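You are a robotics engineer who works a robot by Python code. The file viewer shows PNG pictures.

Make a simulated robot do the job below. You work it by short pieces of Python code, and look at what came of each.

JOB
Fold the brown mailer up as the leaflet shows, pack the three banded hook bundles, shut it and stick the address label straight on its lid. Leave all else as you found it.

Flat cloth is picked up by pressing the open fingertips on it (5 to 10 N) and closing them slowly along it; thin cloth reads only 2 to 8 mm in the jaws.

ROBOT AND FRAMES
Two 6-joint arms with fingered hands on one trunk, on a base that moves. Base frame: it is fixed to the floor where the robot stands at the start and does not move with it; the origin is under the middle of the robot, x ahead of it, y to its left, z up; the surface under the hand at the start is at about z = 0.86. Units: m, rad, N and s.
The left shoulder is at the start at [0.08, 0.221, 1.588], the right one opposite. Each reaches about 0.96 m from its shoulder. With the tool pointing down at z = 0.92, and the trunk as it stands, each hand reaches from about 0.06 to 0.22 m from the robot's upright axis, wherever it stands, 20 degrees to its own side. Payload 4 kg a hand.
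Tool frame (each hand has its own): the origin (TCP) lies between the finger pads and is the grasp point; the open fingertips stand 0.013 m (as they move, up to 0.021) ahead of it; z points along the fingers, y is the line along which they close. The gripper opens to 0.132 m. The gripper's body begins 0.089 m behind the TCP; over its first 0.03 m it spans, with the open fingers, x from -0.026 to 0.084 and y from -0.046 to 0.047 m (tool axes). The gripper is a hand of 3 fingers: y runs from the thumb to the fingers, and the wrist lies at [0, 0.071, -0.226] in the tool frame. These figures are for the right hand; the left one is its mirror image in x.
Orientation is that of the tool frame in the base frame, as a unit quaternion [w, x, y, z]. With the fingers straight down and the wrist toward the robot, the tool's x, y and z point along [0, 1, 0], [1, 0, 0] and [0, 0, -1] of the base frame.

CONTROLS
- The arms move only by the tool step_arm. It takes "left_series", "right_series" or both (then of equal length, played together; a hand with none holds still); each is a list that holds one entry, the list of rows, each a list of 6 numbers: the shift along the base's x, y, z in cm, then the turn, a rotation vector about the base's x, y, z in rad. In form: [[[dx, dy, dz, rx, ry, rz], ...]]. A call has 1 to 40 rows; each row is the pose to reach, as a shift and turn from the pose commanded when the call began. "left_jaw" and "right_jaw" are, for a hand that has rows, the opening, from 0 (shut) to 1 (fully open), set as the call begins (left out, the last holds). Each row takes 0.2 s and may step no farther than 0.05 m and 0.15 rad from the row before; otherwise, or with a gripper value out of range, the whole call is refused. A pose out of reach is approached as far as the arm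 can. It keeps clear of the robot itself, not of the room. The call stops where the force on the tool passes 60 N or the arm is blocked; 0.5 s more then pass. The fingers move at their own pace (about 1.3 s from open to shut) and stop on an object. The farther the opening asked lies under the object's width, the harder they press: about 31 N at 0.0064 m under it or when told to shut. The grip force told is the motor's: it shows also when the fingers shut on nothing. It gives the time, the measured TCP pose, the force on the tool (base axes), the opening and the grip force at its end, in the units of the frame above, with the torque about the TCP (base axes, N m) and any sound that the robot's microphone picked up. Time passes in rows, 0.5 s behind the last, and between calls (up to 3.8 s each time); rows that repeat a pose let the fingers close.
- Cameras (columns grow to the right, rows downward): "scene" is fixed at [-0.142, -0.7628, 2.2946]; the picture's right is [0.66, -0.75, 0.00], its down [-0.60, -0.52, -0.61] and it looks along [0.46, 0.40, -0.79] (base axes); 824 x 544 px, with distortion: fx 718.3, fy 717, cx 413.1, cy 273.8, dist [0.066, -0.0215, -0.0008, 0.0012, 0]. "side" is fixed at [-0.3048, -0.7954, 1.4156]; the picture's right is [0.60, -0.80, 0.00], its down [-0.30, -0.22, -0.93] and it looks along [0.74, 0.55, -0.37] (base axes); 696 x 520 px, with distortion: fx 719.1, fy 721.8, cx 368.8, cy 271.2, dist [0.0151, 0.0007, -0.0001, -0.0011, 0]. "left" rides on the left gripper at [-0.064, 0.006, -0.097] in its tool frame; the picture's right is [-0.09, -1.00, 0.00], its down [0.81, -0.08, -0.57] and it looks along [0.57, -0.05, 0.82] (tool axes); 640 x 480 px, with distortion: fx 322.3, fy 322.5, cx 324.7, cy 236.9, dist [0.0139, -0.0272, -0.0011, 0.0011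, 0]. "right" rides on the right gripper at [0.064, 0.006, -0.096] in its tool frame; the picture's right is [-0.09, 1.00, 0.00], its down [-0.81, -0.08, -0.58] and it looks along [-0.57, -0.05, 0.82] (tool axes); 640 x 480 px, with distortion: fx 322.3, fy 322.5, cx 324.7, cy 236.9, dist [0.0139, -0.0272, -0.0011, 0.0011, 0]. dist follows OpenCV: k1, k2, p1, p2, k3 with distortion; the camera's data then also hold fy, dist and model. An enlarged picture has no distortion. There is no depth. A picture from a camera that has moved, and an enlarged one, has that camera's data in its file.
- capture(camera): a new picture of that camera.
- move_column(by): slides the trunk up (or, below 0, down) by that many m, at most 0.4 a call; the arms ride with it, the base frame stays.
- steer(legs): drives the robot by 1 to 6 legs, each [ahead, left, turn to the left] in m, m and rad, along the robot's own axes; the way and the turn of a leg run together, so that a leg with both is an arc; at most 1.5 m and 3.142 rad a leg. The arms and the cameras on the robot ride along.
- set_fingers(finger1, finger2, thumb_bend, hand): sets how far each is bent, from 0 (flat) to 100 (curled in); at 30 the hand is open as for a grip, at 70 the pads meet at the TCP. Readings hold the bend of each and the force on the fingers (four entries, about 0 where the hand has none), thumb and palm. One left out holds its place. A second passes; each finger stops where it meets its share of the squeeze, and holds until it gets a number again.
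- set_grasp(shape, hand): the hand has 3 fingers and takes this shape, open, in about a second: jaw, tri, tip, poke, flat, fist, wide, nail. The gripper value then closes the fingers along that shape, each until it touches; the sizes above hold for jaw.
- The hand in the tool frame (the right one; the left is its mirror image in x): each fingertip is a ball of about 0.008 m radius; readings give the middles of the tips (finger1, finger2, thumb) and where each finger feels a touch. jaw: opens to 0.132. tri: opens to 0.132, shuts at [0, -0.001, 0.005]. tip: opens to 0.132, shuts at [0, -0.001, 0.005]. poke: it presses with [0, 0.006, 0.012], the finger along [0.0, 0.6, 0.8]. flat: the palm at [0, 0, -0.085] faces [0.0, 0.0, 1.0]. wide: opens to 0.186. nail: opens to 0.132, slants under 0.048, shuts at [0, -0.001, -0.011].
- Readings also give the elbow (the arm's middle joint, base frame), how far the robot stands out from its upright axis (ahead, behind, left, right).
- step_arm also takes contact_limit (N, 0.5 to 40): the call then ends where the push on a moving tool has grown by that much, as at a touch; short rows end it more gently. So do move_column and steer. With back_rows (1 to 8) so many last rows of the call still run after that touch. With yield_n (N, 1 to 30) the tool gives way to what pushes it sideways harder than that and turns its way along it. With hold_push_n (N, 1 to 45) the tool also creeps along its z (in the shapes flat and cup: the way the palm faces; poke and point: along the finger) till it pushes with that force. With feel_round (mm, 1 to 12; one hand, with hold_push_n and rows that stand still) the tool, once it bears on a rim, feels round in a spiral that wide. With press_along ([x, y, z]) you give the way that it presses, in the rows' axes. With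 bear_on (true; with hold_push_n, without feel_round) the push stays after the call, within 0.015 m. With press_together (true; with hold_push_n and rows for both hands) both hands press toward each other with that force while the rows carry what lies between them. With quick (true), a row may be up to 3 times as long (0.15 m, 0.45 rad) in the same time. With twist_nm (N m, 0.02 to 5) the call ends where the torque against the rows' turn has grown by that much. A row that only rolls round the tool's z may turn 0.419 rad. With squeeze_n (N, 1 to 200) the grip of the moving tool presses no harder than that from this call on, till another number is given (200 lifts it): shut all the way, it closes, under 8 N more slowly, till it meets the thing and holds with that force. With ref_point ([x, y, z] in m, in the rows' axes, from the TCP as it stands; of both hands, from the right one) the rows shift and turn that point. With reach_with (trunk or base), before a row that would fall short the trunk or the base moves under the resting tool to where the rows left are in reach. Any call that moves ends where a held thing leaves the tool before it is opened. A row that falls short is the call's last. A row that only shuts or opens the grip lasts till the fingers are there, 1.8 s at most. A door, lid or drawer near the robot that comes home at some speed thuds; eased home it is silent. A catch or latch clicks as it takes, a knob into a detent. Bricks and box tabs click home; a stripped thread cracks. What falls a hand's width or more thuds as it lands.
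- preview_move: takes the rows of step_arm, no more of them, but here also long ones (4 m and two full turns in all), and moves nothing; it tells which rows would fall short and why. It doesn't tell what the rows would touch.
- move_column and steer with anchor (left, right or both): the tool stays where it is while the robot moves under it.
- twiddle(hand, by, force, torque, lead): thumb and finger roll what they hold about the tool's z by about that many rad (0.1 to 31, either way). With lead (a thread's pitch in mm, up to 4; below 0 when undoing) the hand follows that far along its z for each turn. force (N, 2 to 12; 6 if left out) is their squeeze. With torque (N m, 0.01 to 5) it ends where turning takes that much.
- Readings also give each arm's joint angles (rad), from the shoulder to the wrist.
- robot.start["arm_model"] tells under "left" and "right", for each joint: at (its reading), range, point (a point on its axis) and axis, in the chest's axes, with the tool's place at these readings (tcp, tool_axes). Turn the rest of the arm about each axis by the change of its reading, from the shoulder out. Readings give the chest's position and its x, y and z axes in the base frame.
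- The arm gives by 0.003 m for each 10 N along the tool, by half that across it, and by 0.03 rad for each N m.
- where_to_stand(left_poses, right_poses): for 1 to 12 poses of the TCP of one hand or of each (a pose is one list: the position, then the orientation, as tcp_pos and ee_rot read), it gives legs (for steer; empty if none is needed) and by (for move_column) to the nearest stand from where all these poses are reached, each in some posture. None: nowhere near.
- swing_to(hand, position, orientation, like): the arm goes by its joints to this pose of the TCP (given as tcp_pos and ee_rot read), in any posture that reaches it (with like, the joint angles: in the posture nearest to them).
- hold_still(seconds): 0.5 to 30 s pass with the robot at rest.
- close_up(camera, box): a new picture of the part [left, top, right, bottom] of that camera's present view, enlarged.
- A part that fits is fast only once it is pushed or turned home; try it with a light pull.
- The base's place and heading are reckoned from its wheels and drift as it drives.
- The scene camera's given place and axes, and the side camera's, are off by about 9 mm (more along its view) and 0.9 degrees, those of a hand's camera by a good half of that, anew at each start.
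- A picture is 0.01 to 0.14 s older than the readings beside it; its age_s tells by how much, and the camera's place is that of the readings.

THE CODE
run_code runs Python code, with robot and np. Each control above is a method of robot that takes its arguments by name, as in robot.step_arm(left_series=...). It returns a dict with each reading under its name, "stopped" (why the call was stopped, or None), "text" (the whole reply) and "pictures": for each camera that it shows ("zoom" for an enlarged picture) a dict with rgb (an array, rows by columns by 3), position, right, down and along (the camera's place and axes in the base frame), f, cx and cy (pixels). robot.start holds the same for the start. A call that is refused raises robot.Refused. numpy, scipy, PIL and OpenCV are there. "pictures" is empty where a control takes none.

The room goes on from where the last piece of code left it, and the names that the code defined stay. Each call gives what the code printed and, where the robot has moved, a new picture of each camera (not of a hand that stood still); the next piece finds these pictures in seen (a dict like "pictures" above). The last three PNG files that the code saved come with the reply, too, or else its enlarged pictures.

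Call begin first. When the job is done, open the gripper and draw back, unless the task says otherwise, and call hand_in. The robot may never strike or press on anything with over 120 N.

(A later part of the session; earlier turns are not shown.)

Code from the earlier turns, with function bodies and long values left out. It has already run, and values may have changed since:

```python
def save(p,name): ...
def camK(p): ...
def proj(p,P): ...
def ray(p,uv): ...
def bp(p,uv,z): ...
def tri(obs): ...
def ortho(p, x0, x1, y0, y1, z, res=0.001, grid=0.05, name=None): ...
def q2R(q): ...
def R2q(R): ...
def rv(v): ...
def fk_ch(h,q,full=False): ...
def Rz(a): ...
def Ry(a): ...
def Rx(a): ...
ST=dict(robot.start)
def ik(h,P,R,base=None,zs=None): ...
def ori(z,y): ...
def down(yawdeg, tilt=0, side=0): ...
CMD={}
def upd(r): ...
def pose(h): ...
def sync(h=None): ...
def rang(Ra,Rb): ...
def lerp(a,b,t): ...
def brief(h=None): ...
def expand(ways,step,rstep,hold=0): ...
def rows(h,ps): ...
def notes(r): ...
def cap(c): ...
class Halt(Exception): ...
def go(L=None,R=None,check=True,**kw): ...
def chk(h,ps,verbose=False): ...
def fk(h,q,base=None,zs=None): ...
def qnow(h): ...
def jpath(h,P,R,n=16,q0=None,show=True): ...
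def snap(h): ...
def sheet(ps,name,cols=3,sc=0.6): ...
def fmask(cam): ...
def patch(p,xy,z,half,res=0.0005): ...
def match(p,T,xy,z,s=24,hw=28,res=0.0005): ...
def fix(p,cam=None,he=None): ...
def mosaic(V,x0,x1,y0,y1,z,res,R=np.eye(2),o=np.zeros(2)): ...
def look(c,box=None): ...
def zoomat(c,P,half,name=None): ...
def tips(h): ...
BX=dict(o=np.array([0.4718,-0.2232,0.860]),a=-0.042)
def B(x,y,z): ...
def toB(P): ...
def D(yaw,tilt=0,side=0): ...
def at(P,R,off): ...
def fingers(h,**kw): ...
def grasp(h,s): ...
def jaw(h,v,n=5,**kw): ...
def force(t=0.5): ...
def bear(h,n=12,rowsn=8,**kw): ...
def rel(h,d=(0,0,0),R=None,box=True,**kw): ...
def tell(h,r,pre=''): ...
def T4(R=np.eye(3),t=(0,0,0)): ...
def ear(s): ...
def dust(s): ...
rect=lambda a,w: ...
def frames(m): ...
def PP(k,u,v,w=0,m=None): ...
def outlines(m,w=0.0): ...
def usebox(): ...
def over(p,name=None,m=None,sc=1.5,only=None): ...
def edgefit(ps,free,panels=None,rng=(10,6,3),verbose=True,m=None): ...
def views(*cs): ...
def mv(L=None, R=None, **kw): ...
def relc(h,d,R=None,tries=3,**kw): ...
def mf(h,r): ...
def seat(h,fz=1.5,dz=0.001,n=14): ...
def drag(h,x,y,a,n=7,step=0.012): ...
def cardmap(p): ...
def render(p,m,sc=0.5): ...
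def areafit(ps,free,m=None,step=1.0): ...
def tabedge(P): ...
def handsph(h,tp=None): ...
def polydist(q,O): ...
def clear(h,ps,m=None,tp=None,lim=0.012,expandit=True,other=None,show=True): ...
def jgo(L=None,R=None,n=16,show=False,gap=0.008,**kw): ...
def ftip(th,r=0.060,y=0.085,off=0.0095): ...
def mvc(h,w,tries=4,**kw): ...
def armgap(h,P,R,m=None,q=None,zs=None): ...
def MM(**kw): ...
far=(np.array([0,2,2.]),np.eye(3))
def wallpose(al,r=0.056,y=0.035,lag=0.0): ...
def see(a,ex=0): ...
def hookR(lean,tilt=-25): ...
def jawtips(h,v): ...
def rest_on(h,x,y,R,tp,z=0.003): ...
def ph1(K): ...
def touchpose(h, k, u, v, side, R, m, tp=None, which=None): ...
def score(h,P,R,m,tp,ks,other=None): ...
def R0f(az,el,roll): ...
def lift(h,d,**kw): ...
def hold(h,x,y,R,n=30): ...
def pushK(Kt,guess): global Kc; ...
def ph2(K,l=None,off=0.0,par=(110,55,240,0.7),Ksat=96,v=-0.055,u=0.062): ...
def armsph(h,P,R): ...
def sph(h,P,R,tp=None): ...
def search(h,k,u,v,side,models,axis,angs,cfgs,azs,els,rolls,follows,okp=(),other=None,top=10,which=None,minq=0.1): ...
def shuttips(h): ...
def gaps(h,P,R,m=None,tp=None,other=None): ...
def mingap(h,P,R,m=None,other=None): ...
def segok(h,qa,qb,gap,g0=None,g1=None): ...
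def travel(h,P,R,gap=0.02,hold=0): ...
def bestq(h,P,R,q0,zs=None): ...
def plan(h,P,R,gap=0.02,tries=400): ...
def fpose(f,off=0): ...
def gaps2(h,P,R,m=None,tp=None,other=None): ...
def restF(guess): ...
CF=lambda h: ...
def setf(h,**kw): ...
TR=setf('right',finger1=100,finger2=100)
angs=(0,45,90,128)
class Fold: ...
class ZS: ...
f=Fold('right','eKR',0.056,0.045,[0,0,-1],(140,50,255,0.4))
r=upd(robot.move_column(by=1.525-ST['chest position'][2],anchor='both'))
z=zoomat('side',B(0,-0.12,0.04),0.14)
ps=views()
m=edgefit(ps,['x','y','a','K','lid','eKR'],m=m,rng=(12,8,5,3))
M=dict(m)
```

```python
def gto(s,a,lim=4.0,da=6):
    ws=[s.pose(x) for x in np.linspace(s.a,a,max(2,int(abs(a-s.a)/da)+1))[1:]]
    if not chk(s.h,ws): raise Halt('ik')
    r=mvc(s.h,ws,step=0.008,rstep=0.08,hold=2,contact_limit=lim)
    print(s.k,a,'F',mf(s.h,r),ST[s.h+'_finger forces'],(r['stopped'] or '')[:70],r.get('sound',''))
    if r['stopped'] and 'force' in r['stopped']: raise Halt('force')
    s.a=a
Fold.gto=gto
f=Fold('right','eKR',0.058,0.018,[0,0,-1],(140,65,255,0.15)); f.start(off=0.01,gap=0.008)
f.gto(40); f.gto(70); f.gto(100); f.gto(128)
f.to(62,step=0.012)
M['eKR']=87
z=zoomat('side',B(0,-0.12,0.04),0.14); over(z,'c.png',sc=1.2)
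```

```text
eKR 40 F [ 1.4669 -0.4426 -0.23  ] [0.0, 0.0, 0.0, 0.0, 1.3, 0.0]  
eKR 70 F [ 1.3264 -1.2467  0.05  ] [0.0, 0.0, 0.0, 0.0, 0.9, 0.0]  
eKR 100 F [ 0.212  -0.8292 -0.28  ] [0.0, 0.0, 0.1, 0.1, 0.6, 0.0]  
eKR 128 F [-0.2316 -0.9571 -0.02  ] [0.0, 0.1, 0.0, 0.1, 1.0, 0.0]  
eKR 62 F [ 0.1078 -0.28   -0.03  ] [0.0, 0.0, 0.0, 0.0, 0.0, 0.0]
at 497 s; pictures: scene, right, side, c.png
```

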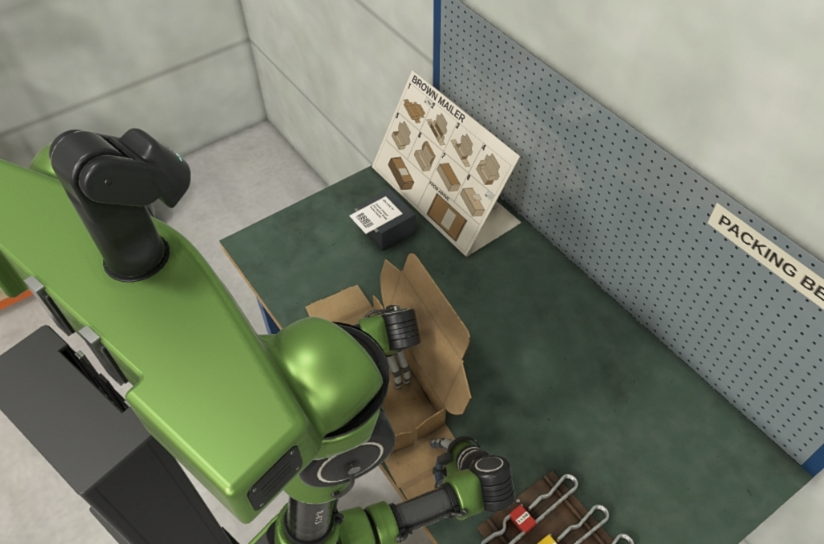

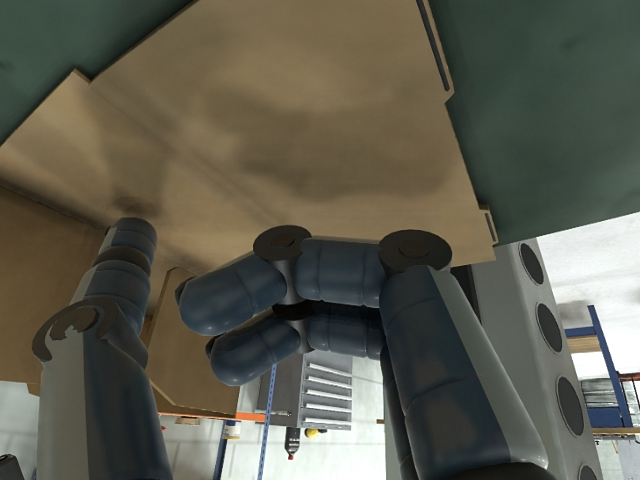

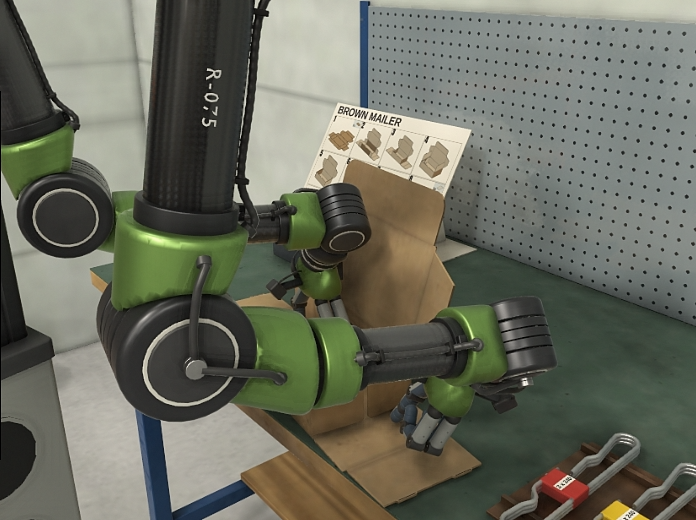

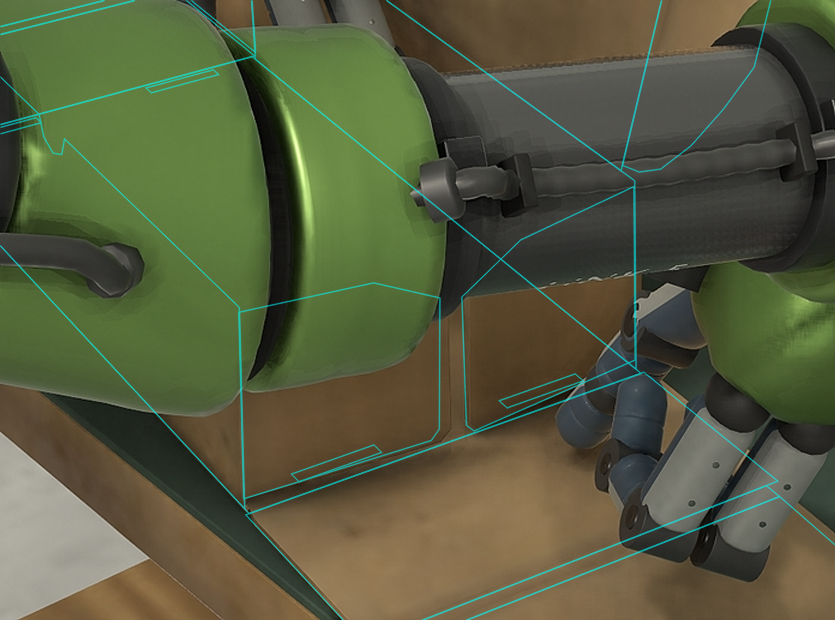

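```python
travel('right',B(-0.02,-0.25,0.15),D(110,10),gap=0.012)
setf('right',finger1=40,finger2=40); grasp('right','jaw'); jaw('right',0.8,4)
lift('left',(-0.01,0,0.11))
ps=views(); M=edgefit(ps,['x','y','a','K','lid']); usebox()
z=zoomat('scene',B(0,-0.1,0.04),0.14); over(z,'a.png',sc=1.2)
over(ps[3],'b.png')
```

```text
Traceback (most recent call last):
  File "code86", line 2, in <module>
    travel('right',B(-0.02,-0.25,0.15),D(110,10),gap=0.012)
    ~~~~~~^^^^^^^^^^^^^^^^^^^^^^^^^^^^^^^^^^^^^^^^^^^^^^^^^
  File "code66", line 43, in travel
    w=plan(h,P,R,gap)
  File "code68", line 8, in plan
    if not s: raise Halt('no ik %s'%ik(h,P,R))
              ^^^^^^^^^^^^^^^^^^^^^^^^^^^^^^^^
Halt: no ik [(0.019919087702385596, array([-0.2442, -0.4314,  2.3365, -0.5571, -1.9872, -1.5223])), (0.019919087702385596, array([-0.2442, -0.4314,  2.3365,  2.5845,  1.9872,  1.6193]))]
at 497 s; pictures: none, as the robot has not moved
```

```python
w=[(CMD['right'][0]+Rz(BX['a'])@[0,-0.02,0.02],None),(CMD['right'][0]+Rz(BX['a'])@[0,-0.04,0.06],None)]
print(clear('right',w)); go(R=w,quiet=True)
lift('left',(-0.005,0,0.03))
r=upd(robot.move_column(by=1.588-ST['chest position'][2])); sync(); print(r['stopped'])
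travel('right',B(0.0,-0.27,0.13),D(125,0),gap=0.012)
setf('right',finger1=40,finger2=40); grasp('right','jaw'); jaw('right',0.8,4)
ps=views(); M=edgefit(ps,['x','y','a','K','lid']); usebox()
z=zoomat('scene',B(0,-0.1,0.04),0.14); over(z,'a.png',sc=1.2)
over(ps[3],'b.png')
```

```text
right gaps: sR 12mm(th_d@0/10)
0.011673723035202706
None
right [[0.0121, 0.0569, 0.005], [-0.0116, 0.0569, 0.0053], [0.0002, -0.0718, 0.0049]] [40.0, 40.0, 30.0]
{'x': 0.3981, 'y': -0.1742, 'a': -21.4, 'K': 89.8, 'lid': -15.4} n [108, 154, 38, 125] med 0.53
at 520 s; pictures: scene, right, left, side, a.png, b.png
```

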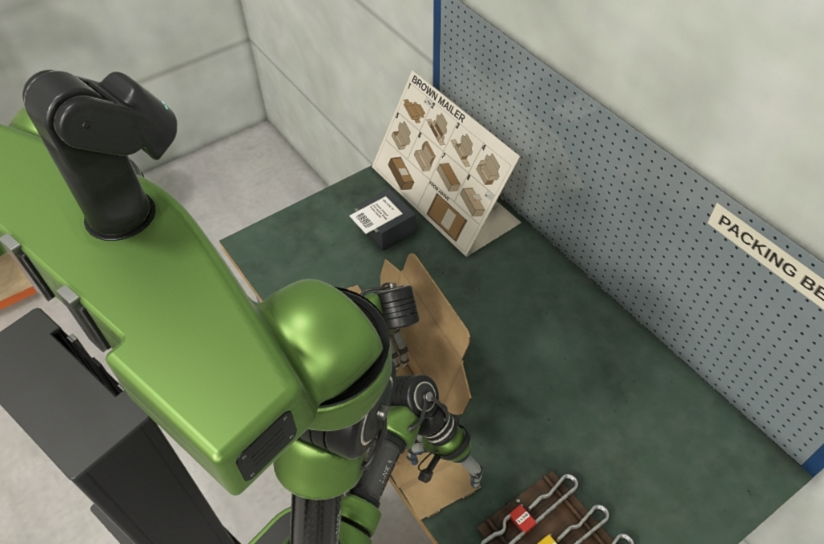

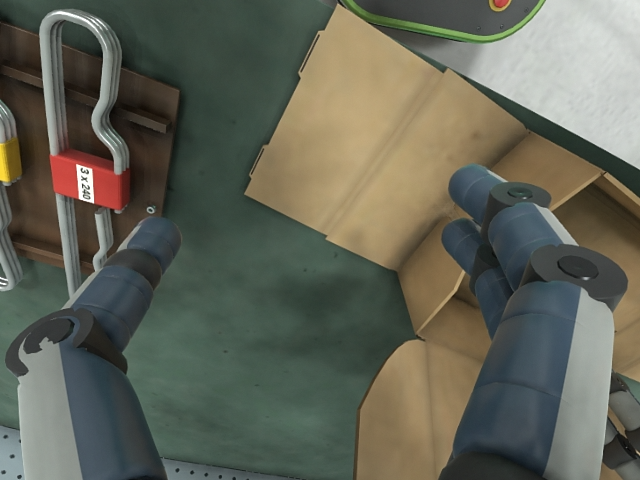

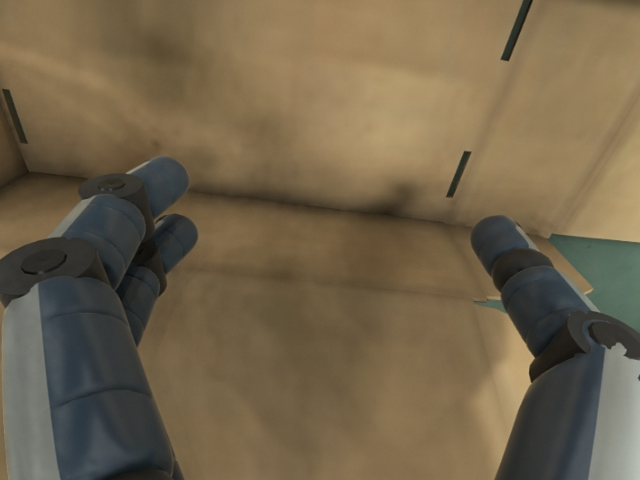

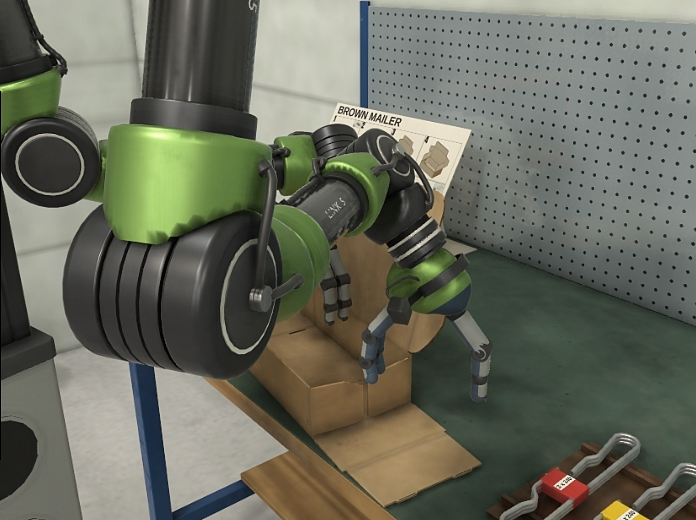

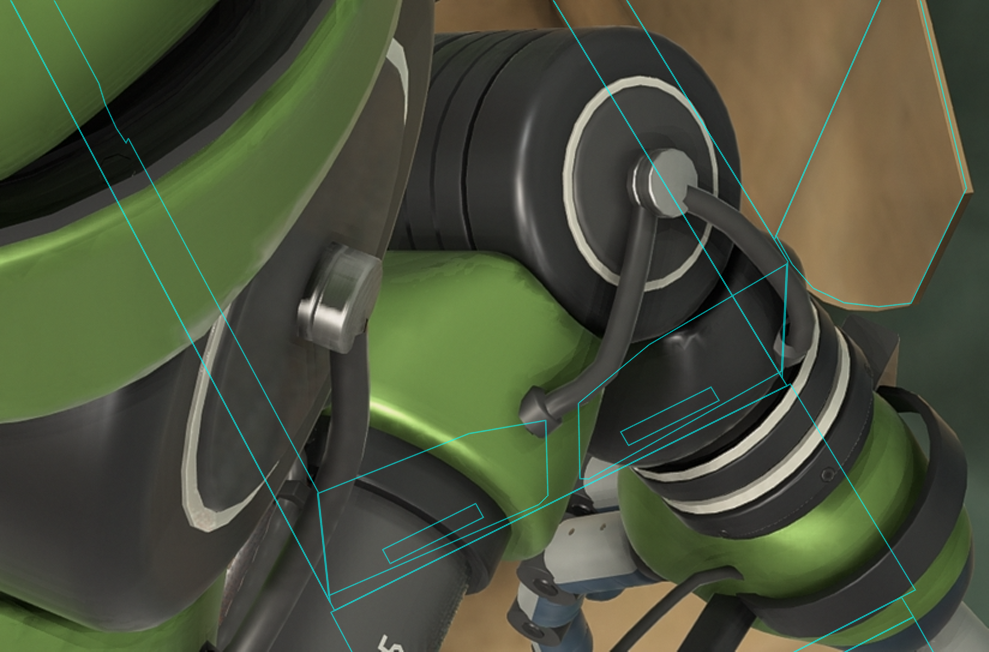

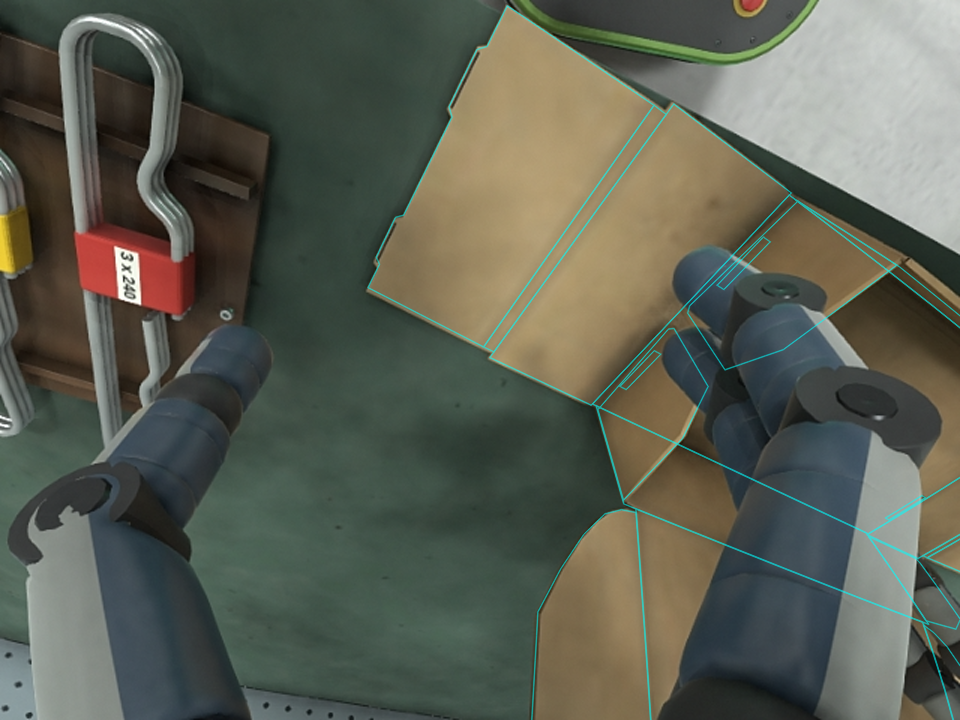

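```python
TRl=TR*[-1,1,1]
HR=rest_on('right',0.0,-0.04,D(110),None); print(score('right',*HR,M,None,('base',),far),ik('right',*HR)[0])
r1=search('left','eFL',0.056,0.02,-1,[MM(eFL=a) for a in (-10,45,90,128)],[0,0,-1],[a-60 for a in angs],{'TR':TRl},range(-140,0,20),(35,50,65,80),range(0,360,30),(0,0.4),top=5,which=[2],other=HR)
for zs in (1.588,1.52):
  with ZS(zs):
    r2=search('left','eKL',0.058,-0.018,-1,[MM(eFL=87,eKL=a) for a in (-10,45,90,128)],[0,0,1],[a-60 for a in angs],{'TR':TRl},range(-185,-80,15),(45,55,65,75,85),range(30,180,15),(0,0.3),top=5,which=[2],other=HR)
```

```text
(np.float64(0.0030000000000000096), 'table:f1_d') (0.1809608859860976, array([-0.7502,  0.1398,  1.1912, -0.4973, -1.8262, -0.805 ]))
81 found in 7 s
  gap 8 ik 0.46 dq 2.9 ('TR', -60, 35, 0, 0.4) [2, 2, 2, 2] eFL:th_m
  gap 8 ik 0.27 dq 3.3 ('TR', -40, 35, 330, 0.4) [2, 2, 2, 2] eFL:th_m
  gap 5 ik 0.50 dq 2.5 ('TR', -60, 50, 0, 0.4) [2, 2, 2, 2] eFL:th_m
  gap 5 ik 0.54 dq 3.4 ('TR', -40, 35, 0, 0.4) [2, 2, 2, 2] eFL:th_m
  gap 6 ik 0.23 dq 2.6 ('TR', -60, 35, 330, 0.4) [2, 2, 2, 2] eFL:th_m
5 found in 2 s
  gap 1 ik 0.51 dq 7.1 ('TR', -155, 55, 45, 0) [2, 2, 2, 2] eKL:th_m
  gap 0 ik 0.39 dq 6.4 ('TR', -185, 75, 60, 0) [2, 2, 2, 2] eKL:th_m
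  gap 2 ik 0.27 dq 7.7 ('TR', -140, 45, 45, 0) [2, 2, 2, 2] eKL:th_m
  gap 1 ik 0.30 dq 6.9 ('TR', -170, 65, 60, 0) [2, 2, 2, 2] eKL:th_m
  gap 1 ik 0.11 dq 6.6 ('TR', -170, 55, 30, 0.3) [2, 2, 2, 2] eKL:th_m
15 found in 3 s
  gap 2 ik 0.24 dq 6.2 ('TR', -170, 55, 45, 0.3) [2, 2, 2, 2] eKL:th_m
  gap 1 ik 0.32 dq 6.5 ('TR', -155, 55, 45, 0) [2, 2, 2, 2] eKL:th_m
  gap 2 ik 0.24 dq 6.7 ('TR', -155, 55, 60, 0) [2, 2, 2, 2] eKL:th_m
  gap 2 ik 0.26 dq 7.2 ('TR', -140, 45, 60, 0) [2, 2, 2, 2] eFL:f2_m
  gap 2 ik 0.16 dq 7.0 ('TR', -140, 45, 45, 0) [2, 2, 2, 2] eKL:th_m
at 520 s; pictures: none, as the robot has not moved
```

```python
def pinchF(h,y,n=20):
    P,R=wallpose(90-M['F'],r=0.056,y=y)
    travel(h,P+[0,0,0.055],R,gap=0.012); jaw(h,0.35,5)
    w=[(P,R)]; clear(h,w); go(**{'L' if h=='left' else 'R':w},step=0.015,quiet=True,hold=1)
    jaw(h,0.0,7,squeeze_n=n); print(ST[h+'_finger forces'],ST[h+'_force'])
def carry(h,x,y,a,dz=0.001,n=None):
    P,R=CMD[h]; o=np.array([M['x'],M['y'],0]); a0=M['a']; w=[]
    for t in np.linspace(0,1,(n or 10)+1)[1:]:
        Q=Rz(np.radians((a-a0)*t)); w.append((o+(np.array([x,y,0])-o)*t+Q@(P-o)+[0,0,dz],Q@R))
    r=go(**{'L' if h=='left' else 'R':w},step=0.008,rstep=0.05,hold=2,quiet=True); M.update(x=x,y=y,a=a); usebox(); return r
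M['F']=91
travel('right',[0.42,-0.58,1.05],down(120,0),gap=0.015)
jaw('left',0.35,4)
pinchF('left',0.035)
carry('left',0.425,-0.20,12)
jaw('left',0.35,5); relc('left',(0,0,0.06))
ps=views(); M=areafit([ps[0],ps[1],ps[3]],['x','y','a'],step=0.7); M=edgefit(ps,['x','y','a','K','lid']); usebox()
over(ps[0],'a.png'); over(ps[2],'b.png')
```

```text
left gaps: clear
[7.4, 9.5, 0.0, 0.0, 16.6, 0.1] [-0.6, 0.0, 0.3]
{'x': 0.4272, 'y': -0.2011, 'a': 11.1, 'K': 89.3, 'lid': -15.9} n [192, 160, 67, 80] med 0.56
at 543 s; pictures: scene, right, left, side, a.png, b.png
```

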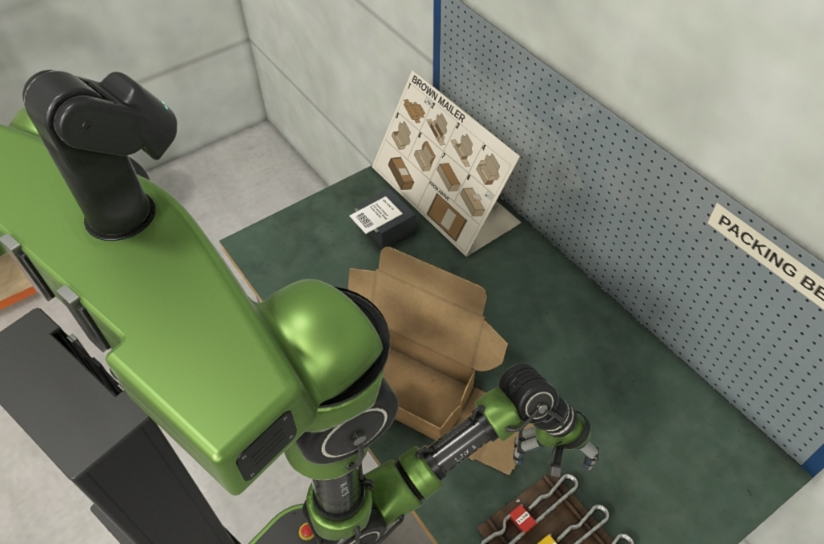

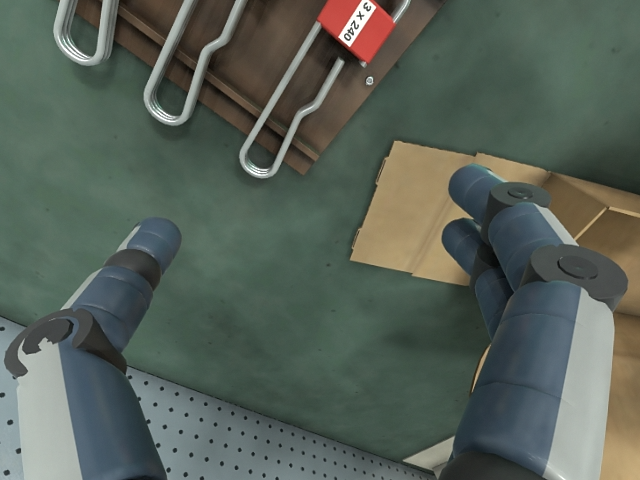

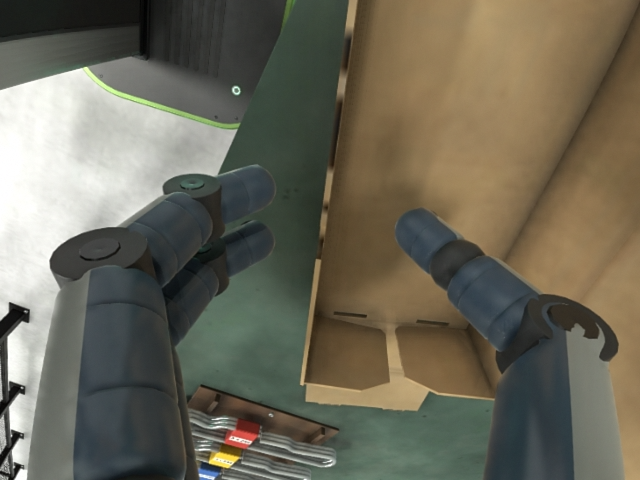

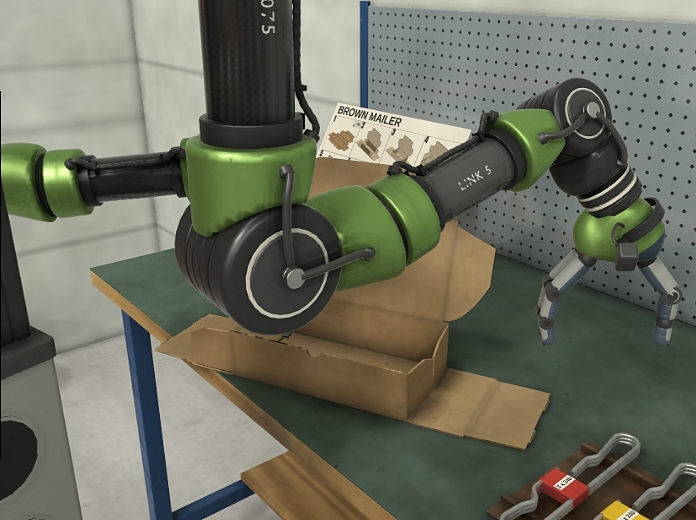

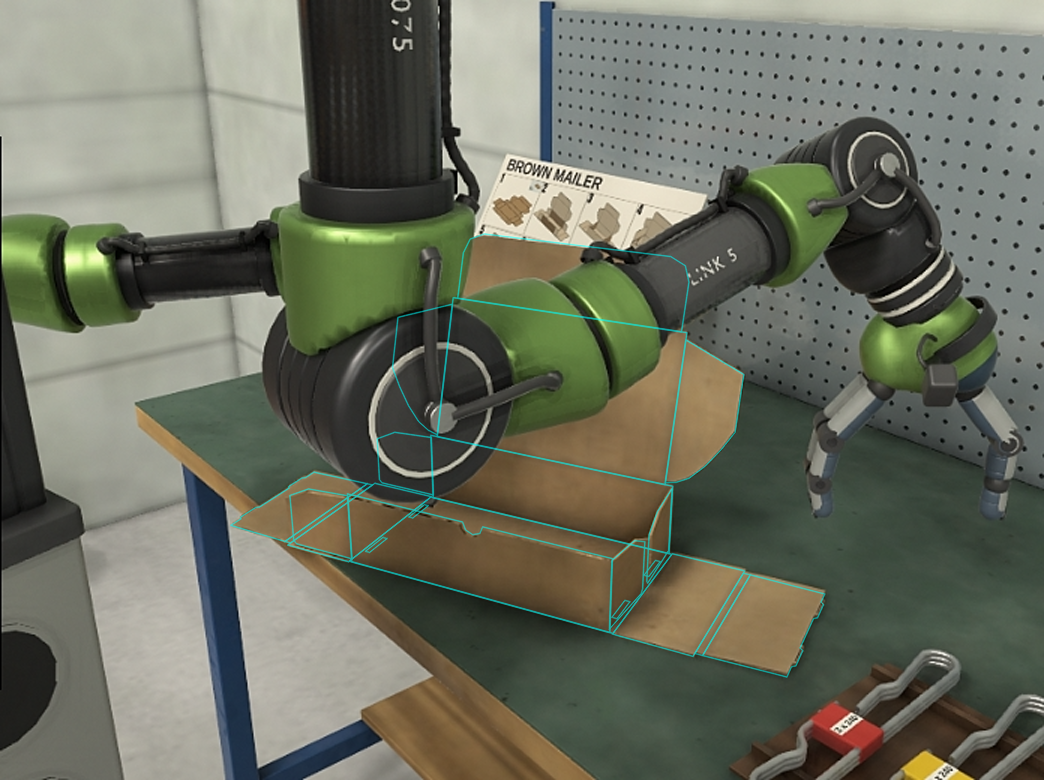

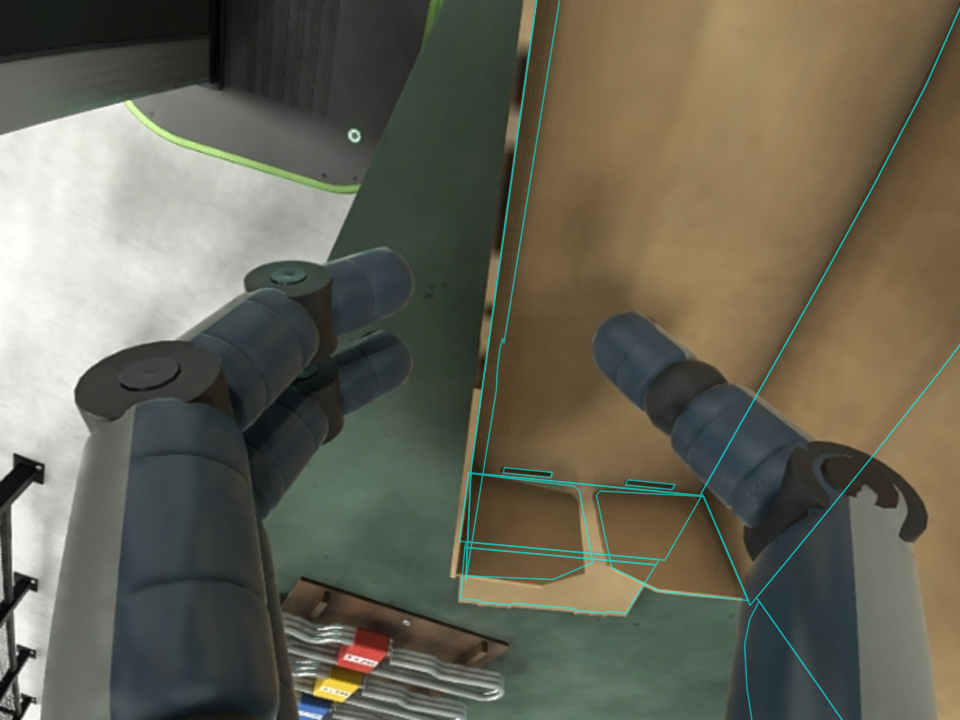

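```python
M['F']=88.3
travel('left',B(0.0,0.27,0.13),D(-125,0),gap=0.015)
jaw('left',1.0,4); setf('left',thumb_bend=28); TRl=setf('left',finger1=100,finger2=100)
HR=rest_on('right',0.0,-0.04,D(100),None); print(score('right',*HR,M,None,('base',),far),ik('right',*HR)[0])
travel('right',HR[0]+[0,0,0.03],HR[1],gap=0.012)
hold('right',0.0,-0.04,D(100),25)
ps=views(); M=edgefit(ps,['x','y','a']); usebox()
r1=search('left','eFL',0.056,0.02,-1,[MM(eFL=a) for a in (-10,45,90,128)],[0,0,-1],[a-60 for a in angs],{'TR':TRl},range(-140,0,20),(35,50,65,80),range(0,360,30),(0,0.4),top=4,which=[2])
for zs in (1.588,1.53):
  with ZS(zs):
    r2=search('left','eKL',0.058,-0.018,-1,[MM(eFL=87,eKL=a) for a in (-10,45,90,128)],[0,0,1],[a-60 for a in angs],{'TR':TRl},range(-185,-80,15),(45,55,65,75,85),range(30,180,15),(0,0.2),top=5,which=[2])
```

```text
left [[-0.0116, 0.0741, 0.0049], [0.0117, 0.0741, 0.0058], [-0.0007, -0.0776, 0.0034]] [30.0, 30.0, 27.0]
left [[-0.0114, -0.0231, -0.0283], [0.012, -0.0224, -0.0278], [-0.0007, -0.0776, 0.0034]] [92.0, 92.0, 27.0]
(np.float64(0.0030000000000000096), 'table:f1_d') (0.4455499091431745, array([-0.65  ,  0.1306,  1.2032, -0.6667, -1.5616, -1.2086]))
holding [-3.9, -2.5, 26.1] [8.9, 7.8, 0.0, 0.1, 9.0, 0.1]
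{'x': 0.4272, 'y': -0.2018, 'a': 11.3} n [240, 196, 67, 10] med 0.44
22 found in 5 s
  gap 6 ik 0.50 dq 3.1 ('TR', -60, 35, 0, 0.4) [2, 2, 2, 2] eFL:th_m
  gap 5 ik 0.49 dq 3.9 ('TR', -40, 35, 0, 0.4) [2, 2, 2, 2] eFL:th_m
  gap 3 ik 0.46 dq 2.4 ('TR', -100, 35, 30, 0.4) [2, 2, 2, 2] eFL:th_m
  gap 3 ik 0.53 dq 2.7 ('TR', -80, 35, 0, 0.4) [2, 2, 2, 2] eFL:th_m
46 found in 9 s
  gap 6 ik 0.23 dq 7.8 ('TR', -155, 55, 90, 0.2) [2, 2, 2, 2] eKL:th_m
  gap 5 ik 0.27 dq 7.5 ('TR', -155, 65, 105, 0.2) [2, 2, 2, 2] eKL:th_m
  gap 4 ik 0.32 dq 7.3 ('TR', -170, 65, 90, 0.2) [2, 2, 2, 2] eKL:th_m
  gap 4 ik 0.28 dq 7.0 ('TR', -170, 75, 105, 0.2) [2, 2, 2, 2] eKL:th_m
  gap 4 ik 0.28 dq 7.1 ('TR', -155, 75, 120, 0.2) [2, 2, 2, 2] eKL:th_m
56 found in 6 s
  gap 6 ik 0.21 dq 7.7 ('TR', -155, 55, 90, 0.2) [2, 2, 2, 2] eKL:th_m
  gap 7 ik 0.17 dq 8.3 ('TR', -155, 45, 90, 0.2) [2, 2, 2, 2] eKL:th_m
  gap 6 ik 0.13 dq 7.9 ('TR', -155, 55, 105, 0.2) [2, 2, 2, 2] eKL:th_m
  gap 5 ik 0.17 dq 7.4 ('TR', -155, 65, 105, 0.2) [2, 2, 2, 2] eKL:th_m
  gap 1 ik 0.19 dq 3.0 ('TR', -125, 45, 30, 0.2) [2, 2, 2, 2] eKL:th_m
at 560 s; pictures: scene, right, left, side
```

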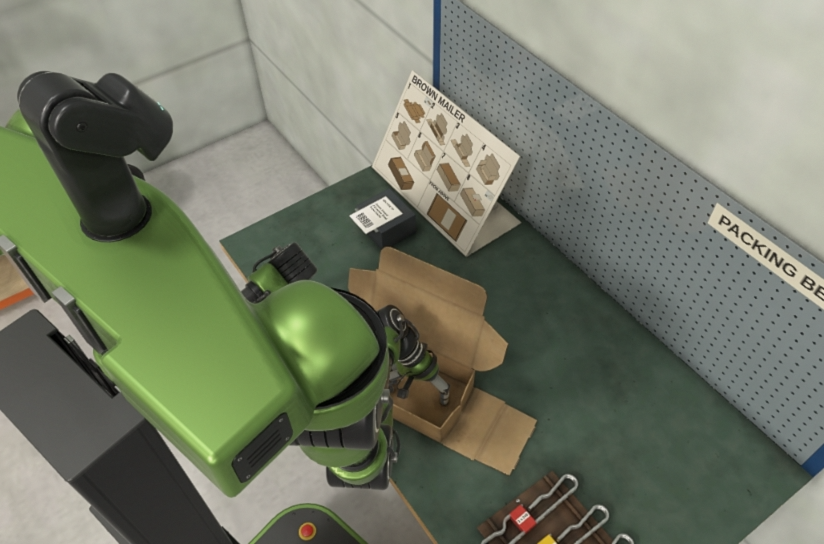

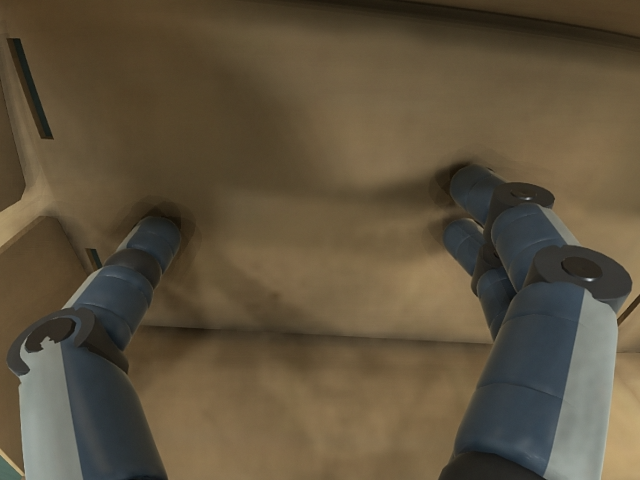

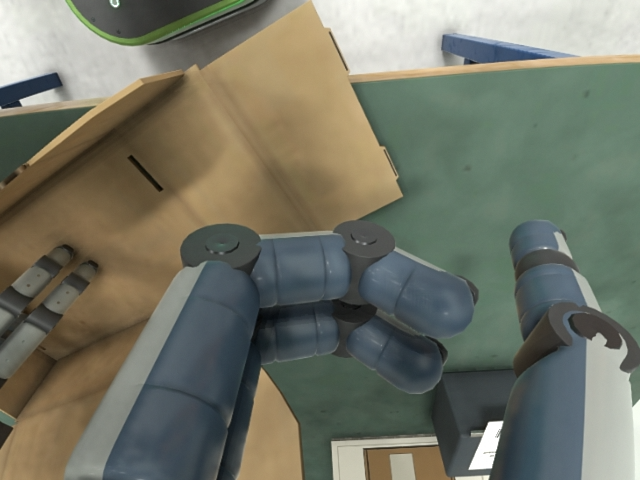

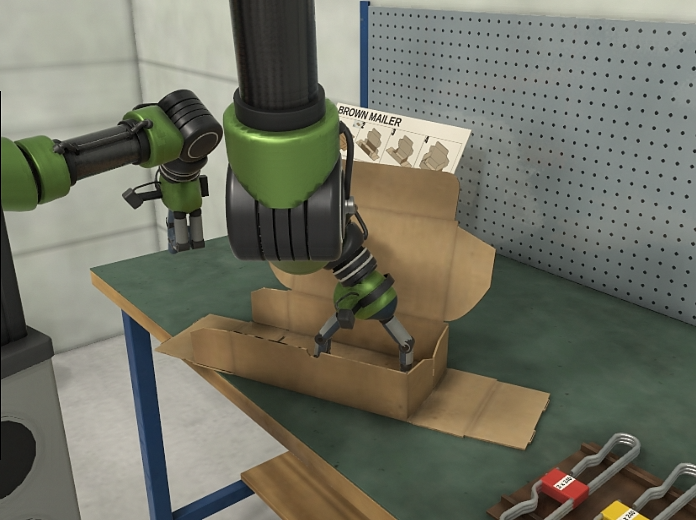

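```python
print(ST['left_fingertips'])
f=Fold('left','eFL',0.056,0.022,[0,0,-1],(-60,35,0,0.4)); f.start()
f.gto(40); f.gto(85); f.gto(128); f.to(62,step=0.012); M['eFL']=87
over(look('left'),'a.png')
f=Fold('left','eKL',0.058,-0.018,[0,0,1],(-155,55,90,0.2)); f.start(off=0.01,gap=0.012)
f.gto(40); f.gto(85); f.gto(128); f.to(62,step=0.012); M['eKL']=87
over(look('left'),'b.png')
```

```text
[[-0.0117, -0.0215, -0.0441], [0.0123, -0.0213, -0.0446], [0.0003, -0.0774, 0.0023]]
eFL 40 F [-1.0116  0.5498 -0.05  ] [0.0, 0.0, 0.0, 0.0, 0.8, 0.0]  
eFL 85 F [-0.3585  0.5513  0.55  ] [0.1, 0.0, 0.0, 0.0, 0.9, 0.0]  
eFL 128 F [ 0.0322  1.1257 -0.13  ] [0.0, 0.0, 0.1, 0.1, 1.0, 0.1]  
eFL 62 F [-0.0963 -0.2255 -0.08  ] [0.0, 0.0, 0.0, 0.0, 0.0, 0.0]  
eKL 40 F [1.2243 0.713  0.04  ] [0.0, 0.0, 0.0, 0.0, 1.2, 0.1]  
eKL 85 F [0.673  0.5075 0.22  ] [0.0, 0.0, 0.0, 0.1, 0.8, 0.0]  
eKL 128 F [-0.0901  0.1609  0.05  ] [0.0, 0.0, 0.0, 0.1, 0.8, 0.0]  
eKL 62 F [0.0355 0.2785 0.11  ] [0.1, 0.0, 0.1, 0.0, 0.1, 0.0]
at 598 s; pictures: scene, left, side, a.png, b.png
```

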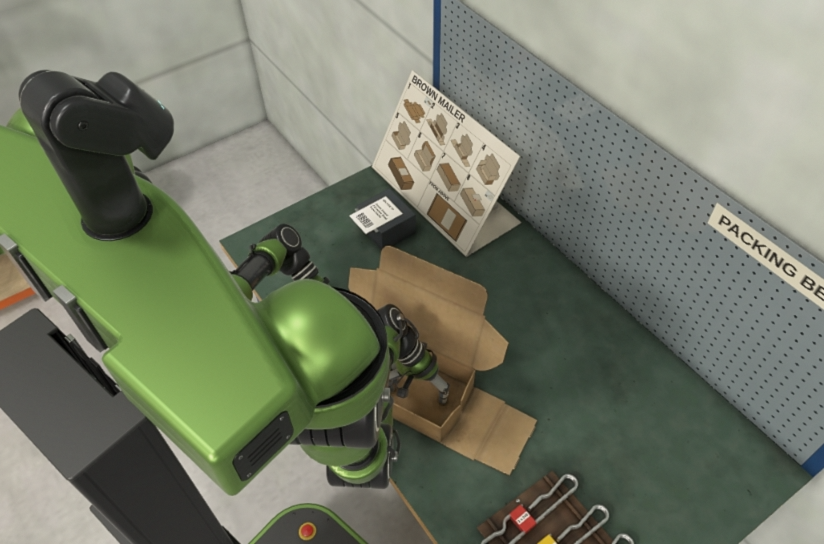

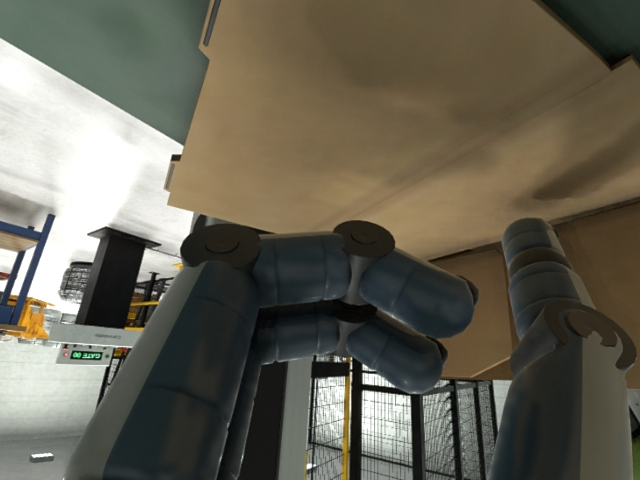

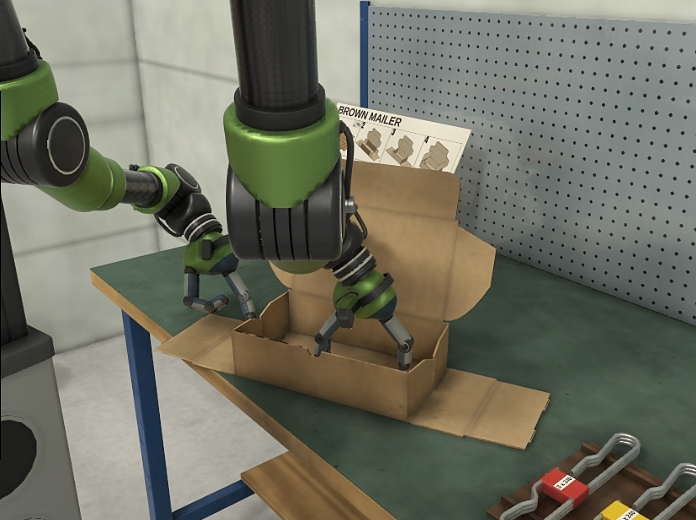

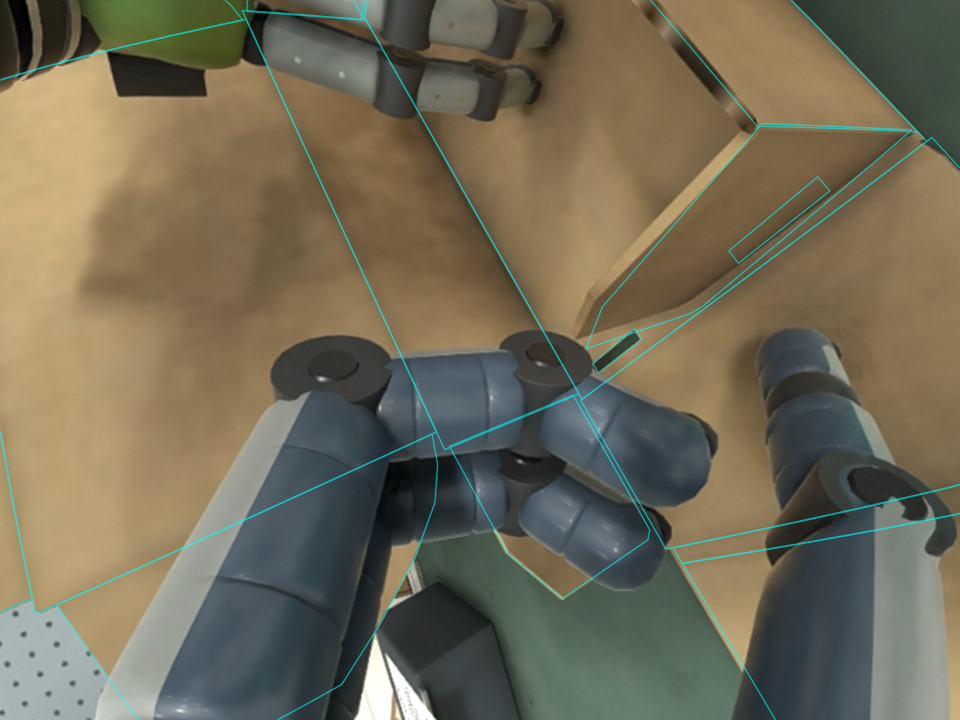

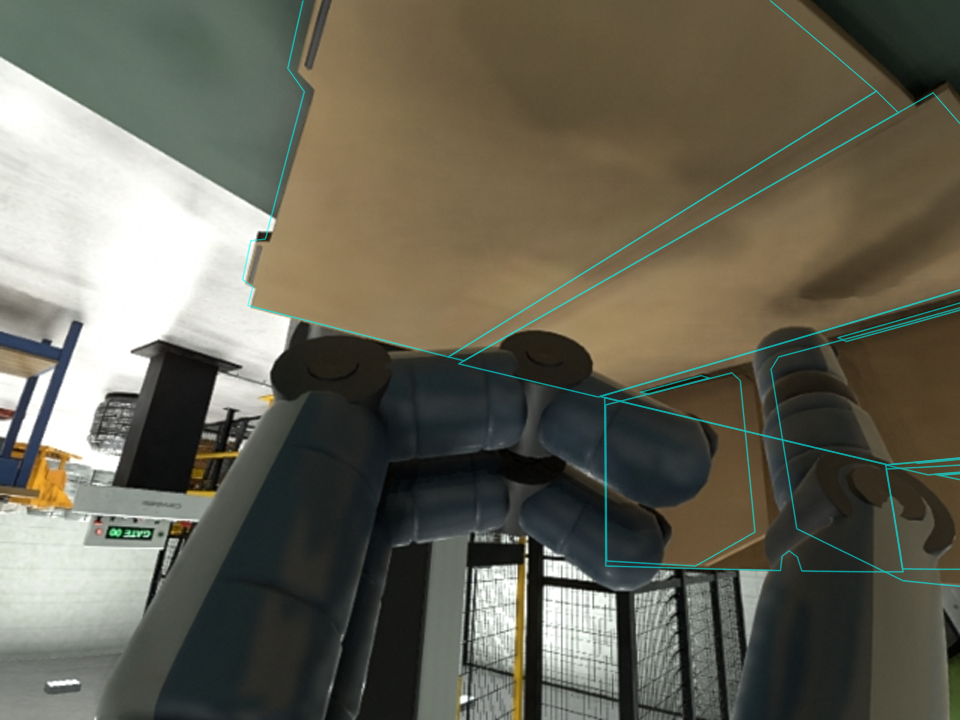

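```python
M.update(eFL=90,eKL=90)
for yaw in (140,155,170):
    tp=jawtips('right',0.5); H=rest_on('right',0.0,-0.07,D(yaw),tp); g=gaps('right',*H,M,tp,far)
    print(yaw,{k:round(v[0]*1e3) for k,v in g.items() if v[0]<0.03},ik('right',*H)[0])
tpH=jawtips('right',0.5); HR=rest_on('right',0.0,-0.07,D(155),tpH)
for v in (0.03,0.04,0.05): print(v,tabedge(PP('iL',0.06,v)),toB(PP('iL',0.06,v)))
mods=[MM(sL=0),MM(sL=30,tL=8,iL=8),MM(sL=60,tL=8,iL=8),MM(sL=90,tL=15,iL=15)]
def searchA(h,k,v,axis,mods,other,azs):
    res=[]; q0=qnow(h); tp=np.array(ST[h+'_fingertips'])
    for az in azs:
      for el in (-10,5,20,35):
        for roll in range(0,360,30):
          for fo in (0,0.3,0.6):
            ok=[];q=None
            for mm,an in zip(mods,(0,45,75,120)):
                R=Rz(BX['a'])@rv(np.array(axis)*np.radians(an*fo))@R0f(az,el,roll)
                (P,R),i=touchpose(h,k,0.056,v,-1,R,mm,tp,[2]); b=bestq(h,P,R,q)
                if b is None or (q is not None and np.abs(b[1]-q).max()>1.3): break
                if q is None: dq=np.abs(b[1]-q0).sum(); (P2,_)=(P-[0,0,0.006],R); d,wh=score(h,P2,R,mm,tp,(k,),other)
                else: d,wh=score(h,P,R,mm,tp,(k,),other)
                q=b[1]
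                if d<0.002: break
                ok.append((d,b[0],wh))
            if len(ok)==4: res.append((min(o[0] for o in ok),min(o[1] for o in ok),dq,(az,el,roll,fo),min(ok)[2]))
    res.sort(key=lambda t:-(min(t[0],0.007)*150+min(t[1],0.4)*1.5-0.08*t[2])); print(len(res))
    for t in res[:8]: print('  gap %.0f ik %.2f dq %.1f'%(t[0]*1e3,t[1],t[2]),*t[3:])
searchA('left','iL',0.045,[1,0,0],mods,HR,range(-110,20,20))
```

```text
140 {'base': 0, 'F': 12, 'K': 20, 'eKR': 20, 'lid': 23, 'table': 3} (0.9265373984665222, array([-0.5605, -0.0393,  1.3982, -0.6867, -1.0806, -1.839 ]))
155 {'base': 0, 'F': 6, 'K': 12, 'lid': 16, 'table': 3} (0.8859958127104521, array([-0.5272, -0.0787,  1.4394, -0.5967, -0.9081, -2.116 ]))
170 {'base': 0, 'F': 4, 'K': 7, 'lid': 12, 'table': 3} (0.530059601453404, array([-0.481 , -0.1068,  1.4678, -0.4202, -0.7598, -2.4719]))
0.03 -0.005746683606208553 [-0.03    0.2835  0.0015]
0.04 -0.014817110972912047 [-0.04    0.2835  0.0015]
0.05 -0.023887538339615544 [-0.05    0.2835  0.0015]
0
at 598 s; pictures: none, as the robot has not moved
```

```python
HR=rest_on('right',0.0,-0.075,D(140),tpH)
def hooktips(h,th=-0.075): return np.array([[0.012,0.0277,-0.011],[-0.012,0.0277,-0.011],[0,th,0.004]])*[1 if h=='right' else -1,1,1]
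def searchA(h,k,u,v,axis,mods,other,yaws,tp,angs=(0,45,75,120)):
    res=[]; q0=qnow(h); tc=tp[:2].mean(0)
    for yaw in yaws:
      for tilt in (-10,-20,-30,-40):
        for sd in (-15,0,15):
          for fo in (-0.2,0,0.2,0.4):
            ok=[];q=None
            for mm,an in zip(mods,angs):
                R=Rz(BX['a'])@rv(np.array(axis)*np.radians(an*fo))@down(yaw,tilt,sd)
                (P,R),i=touchpose(h,k,u,v,-1,R,mm,tp,[0,1]); b=bestq(h,P,R,q)
                if b is None or (q is not None and np.abs(b[1]-q).max()>1.3): break
                if q is None: dq=np.abs(b[1]-q0).sum(); d,wh=score(h,P-[0,0,0.005],R,mm,tp,(k,),other)
                else: d,wh=score(h,P,R,mm,tp,(k,),other)
                q=b[1]
                if d<0.0: break
                ok.append((d,b[0],wh))
            if len(ok)==len(mods): res.append((min(o[0] for o in ok),min(o[1] for o in ok),dq,(yaw,tilt,sd,fo),min(ok)[2]))
    res.sort(key=lambda t:-(min(t[0],0.007)*150+min(t[1],0.4)*1.5-0.08*t[2])); print(len(res))
    for t in res[:8]: print('  gap %.0f ik %.2f dq %.1f'%(t[0]*1e3,t[1],t[2]),*t[3:])
searchA('left','iL',0.06,0.052,[1,0,0],mods,HR,range(75,170,15),hooktips('left'))
```

```text
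30
  gap 10 ik 0.32 dq 2.2 (105, -30, 0, 0.2) iL:f1_m
  gap 10 ik 0.30 dq 2.2 (105, -30, 0, 0) iL:f1_m
  gap 9 ik 0.17 dq 2.4 (105, -40, 0, 0.2) column:arm
  gap 10 ik 0.17 dq 2.4 (105, -40, 0, 0) iL:f2_d
  gap 9 ik 0.16 dq 2.1 (90, -30, 0, 0.2) iL:f1_m
  gap 7 ik 0.18 dq 2.2 (105, -30, 0, -0.2) iL:f2_m
  gap 4 ik 0.41 dq 2.1 (135, -30, 15, -0.2) iL:f2_m
  gap 9 ik 0.08 dq 2.1 (90, -30, 0, 0) iL:f1_m
at 598 s; pictures: none, as the robot has not moved
```

```python
lift('right',(0,0,0.035)); jaw('right',0.5,4)
w=[(HR[0]+[0,0,0.035],HR[1])]; print(clear('right',w)); go(R=w,quiet=True)
hold('right',0.0,-0.075,D(140),28)
w=[(CMD['left'][0]+Rz(BX['a'])@[0,0.03,0.02],None),(CMD['left'][0]+Rz(BX['a'])@[0,0.08,0.07],None)]; print(clear('left',w)); go(L=w,quiet=True)
setf('left',finger1=45,finger2=45); grasp('left','nail'); jaw('left',0.3,6); setf('left',thumb_bend=30)
ps=views(); M=edgefit(ps,['x','y','a']); usebox()
def stA(h,k,s,t,i,par=(105,-30,0,0.2),u=0.06,v=0.052,off=0):
    sg=1 if h=='left' else -1; S='L' if h=='left' else 'R'
    mm=MM(**{'s'+S:s,'t'+S:t,'i'+S:i}); R=Rz(BX['a'])@Rx(sg*np.radians((s+t+i)*par[3]))@down(*par[:3])
    (P,R),_=touchpose(h,k,u,v,-1,R,mm,None,[0,1]); return (P-frames(mm)[k][:3,2]*off,R),mm
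p1=stA('left','iL',0,0,0,off=0.006)[0]; p0=(p1[0]+Rz(BX['a'])@[-0.012,0.035,0],p1[1])
travel('left',*p0,gap=0.012)
print(clear('left',[p1])); go(L=[p1],step=0.01,quiet=True,hold=1)
```

```text
right gaps: clear
0.0159698644414661
holding [-5.0, -5.6, 29.0] [9.9, 10.3, 0.1, 0.0, 10.1, 0.0]
left gaps: clear
0.013068074567057893
left [[-0.0126, 0.0486, 0.0049], [0.0127, 0.0489, 0.0046], [-0.0007, -0.0751, 0.0042]] [45.0, 45.0, 28.0]
left [[-0.0123, 0.0277, -0.0108], [0.0117, 0.0285, -0.0108], [0.0001, -0.0745, 0.0034]] [62.0, 62.0, 30.0]
{'x': 0.4282, 'y': -0.2013, 'a': 11.3} n [219, 196, 85, 20] med 0.57
left gaps: iL 6mm(f1_d@3/5)
0.0059999999999999585
at 624 s; pictures: scene, right, left, side
```

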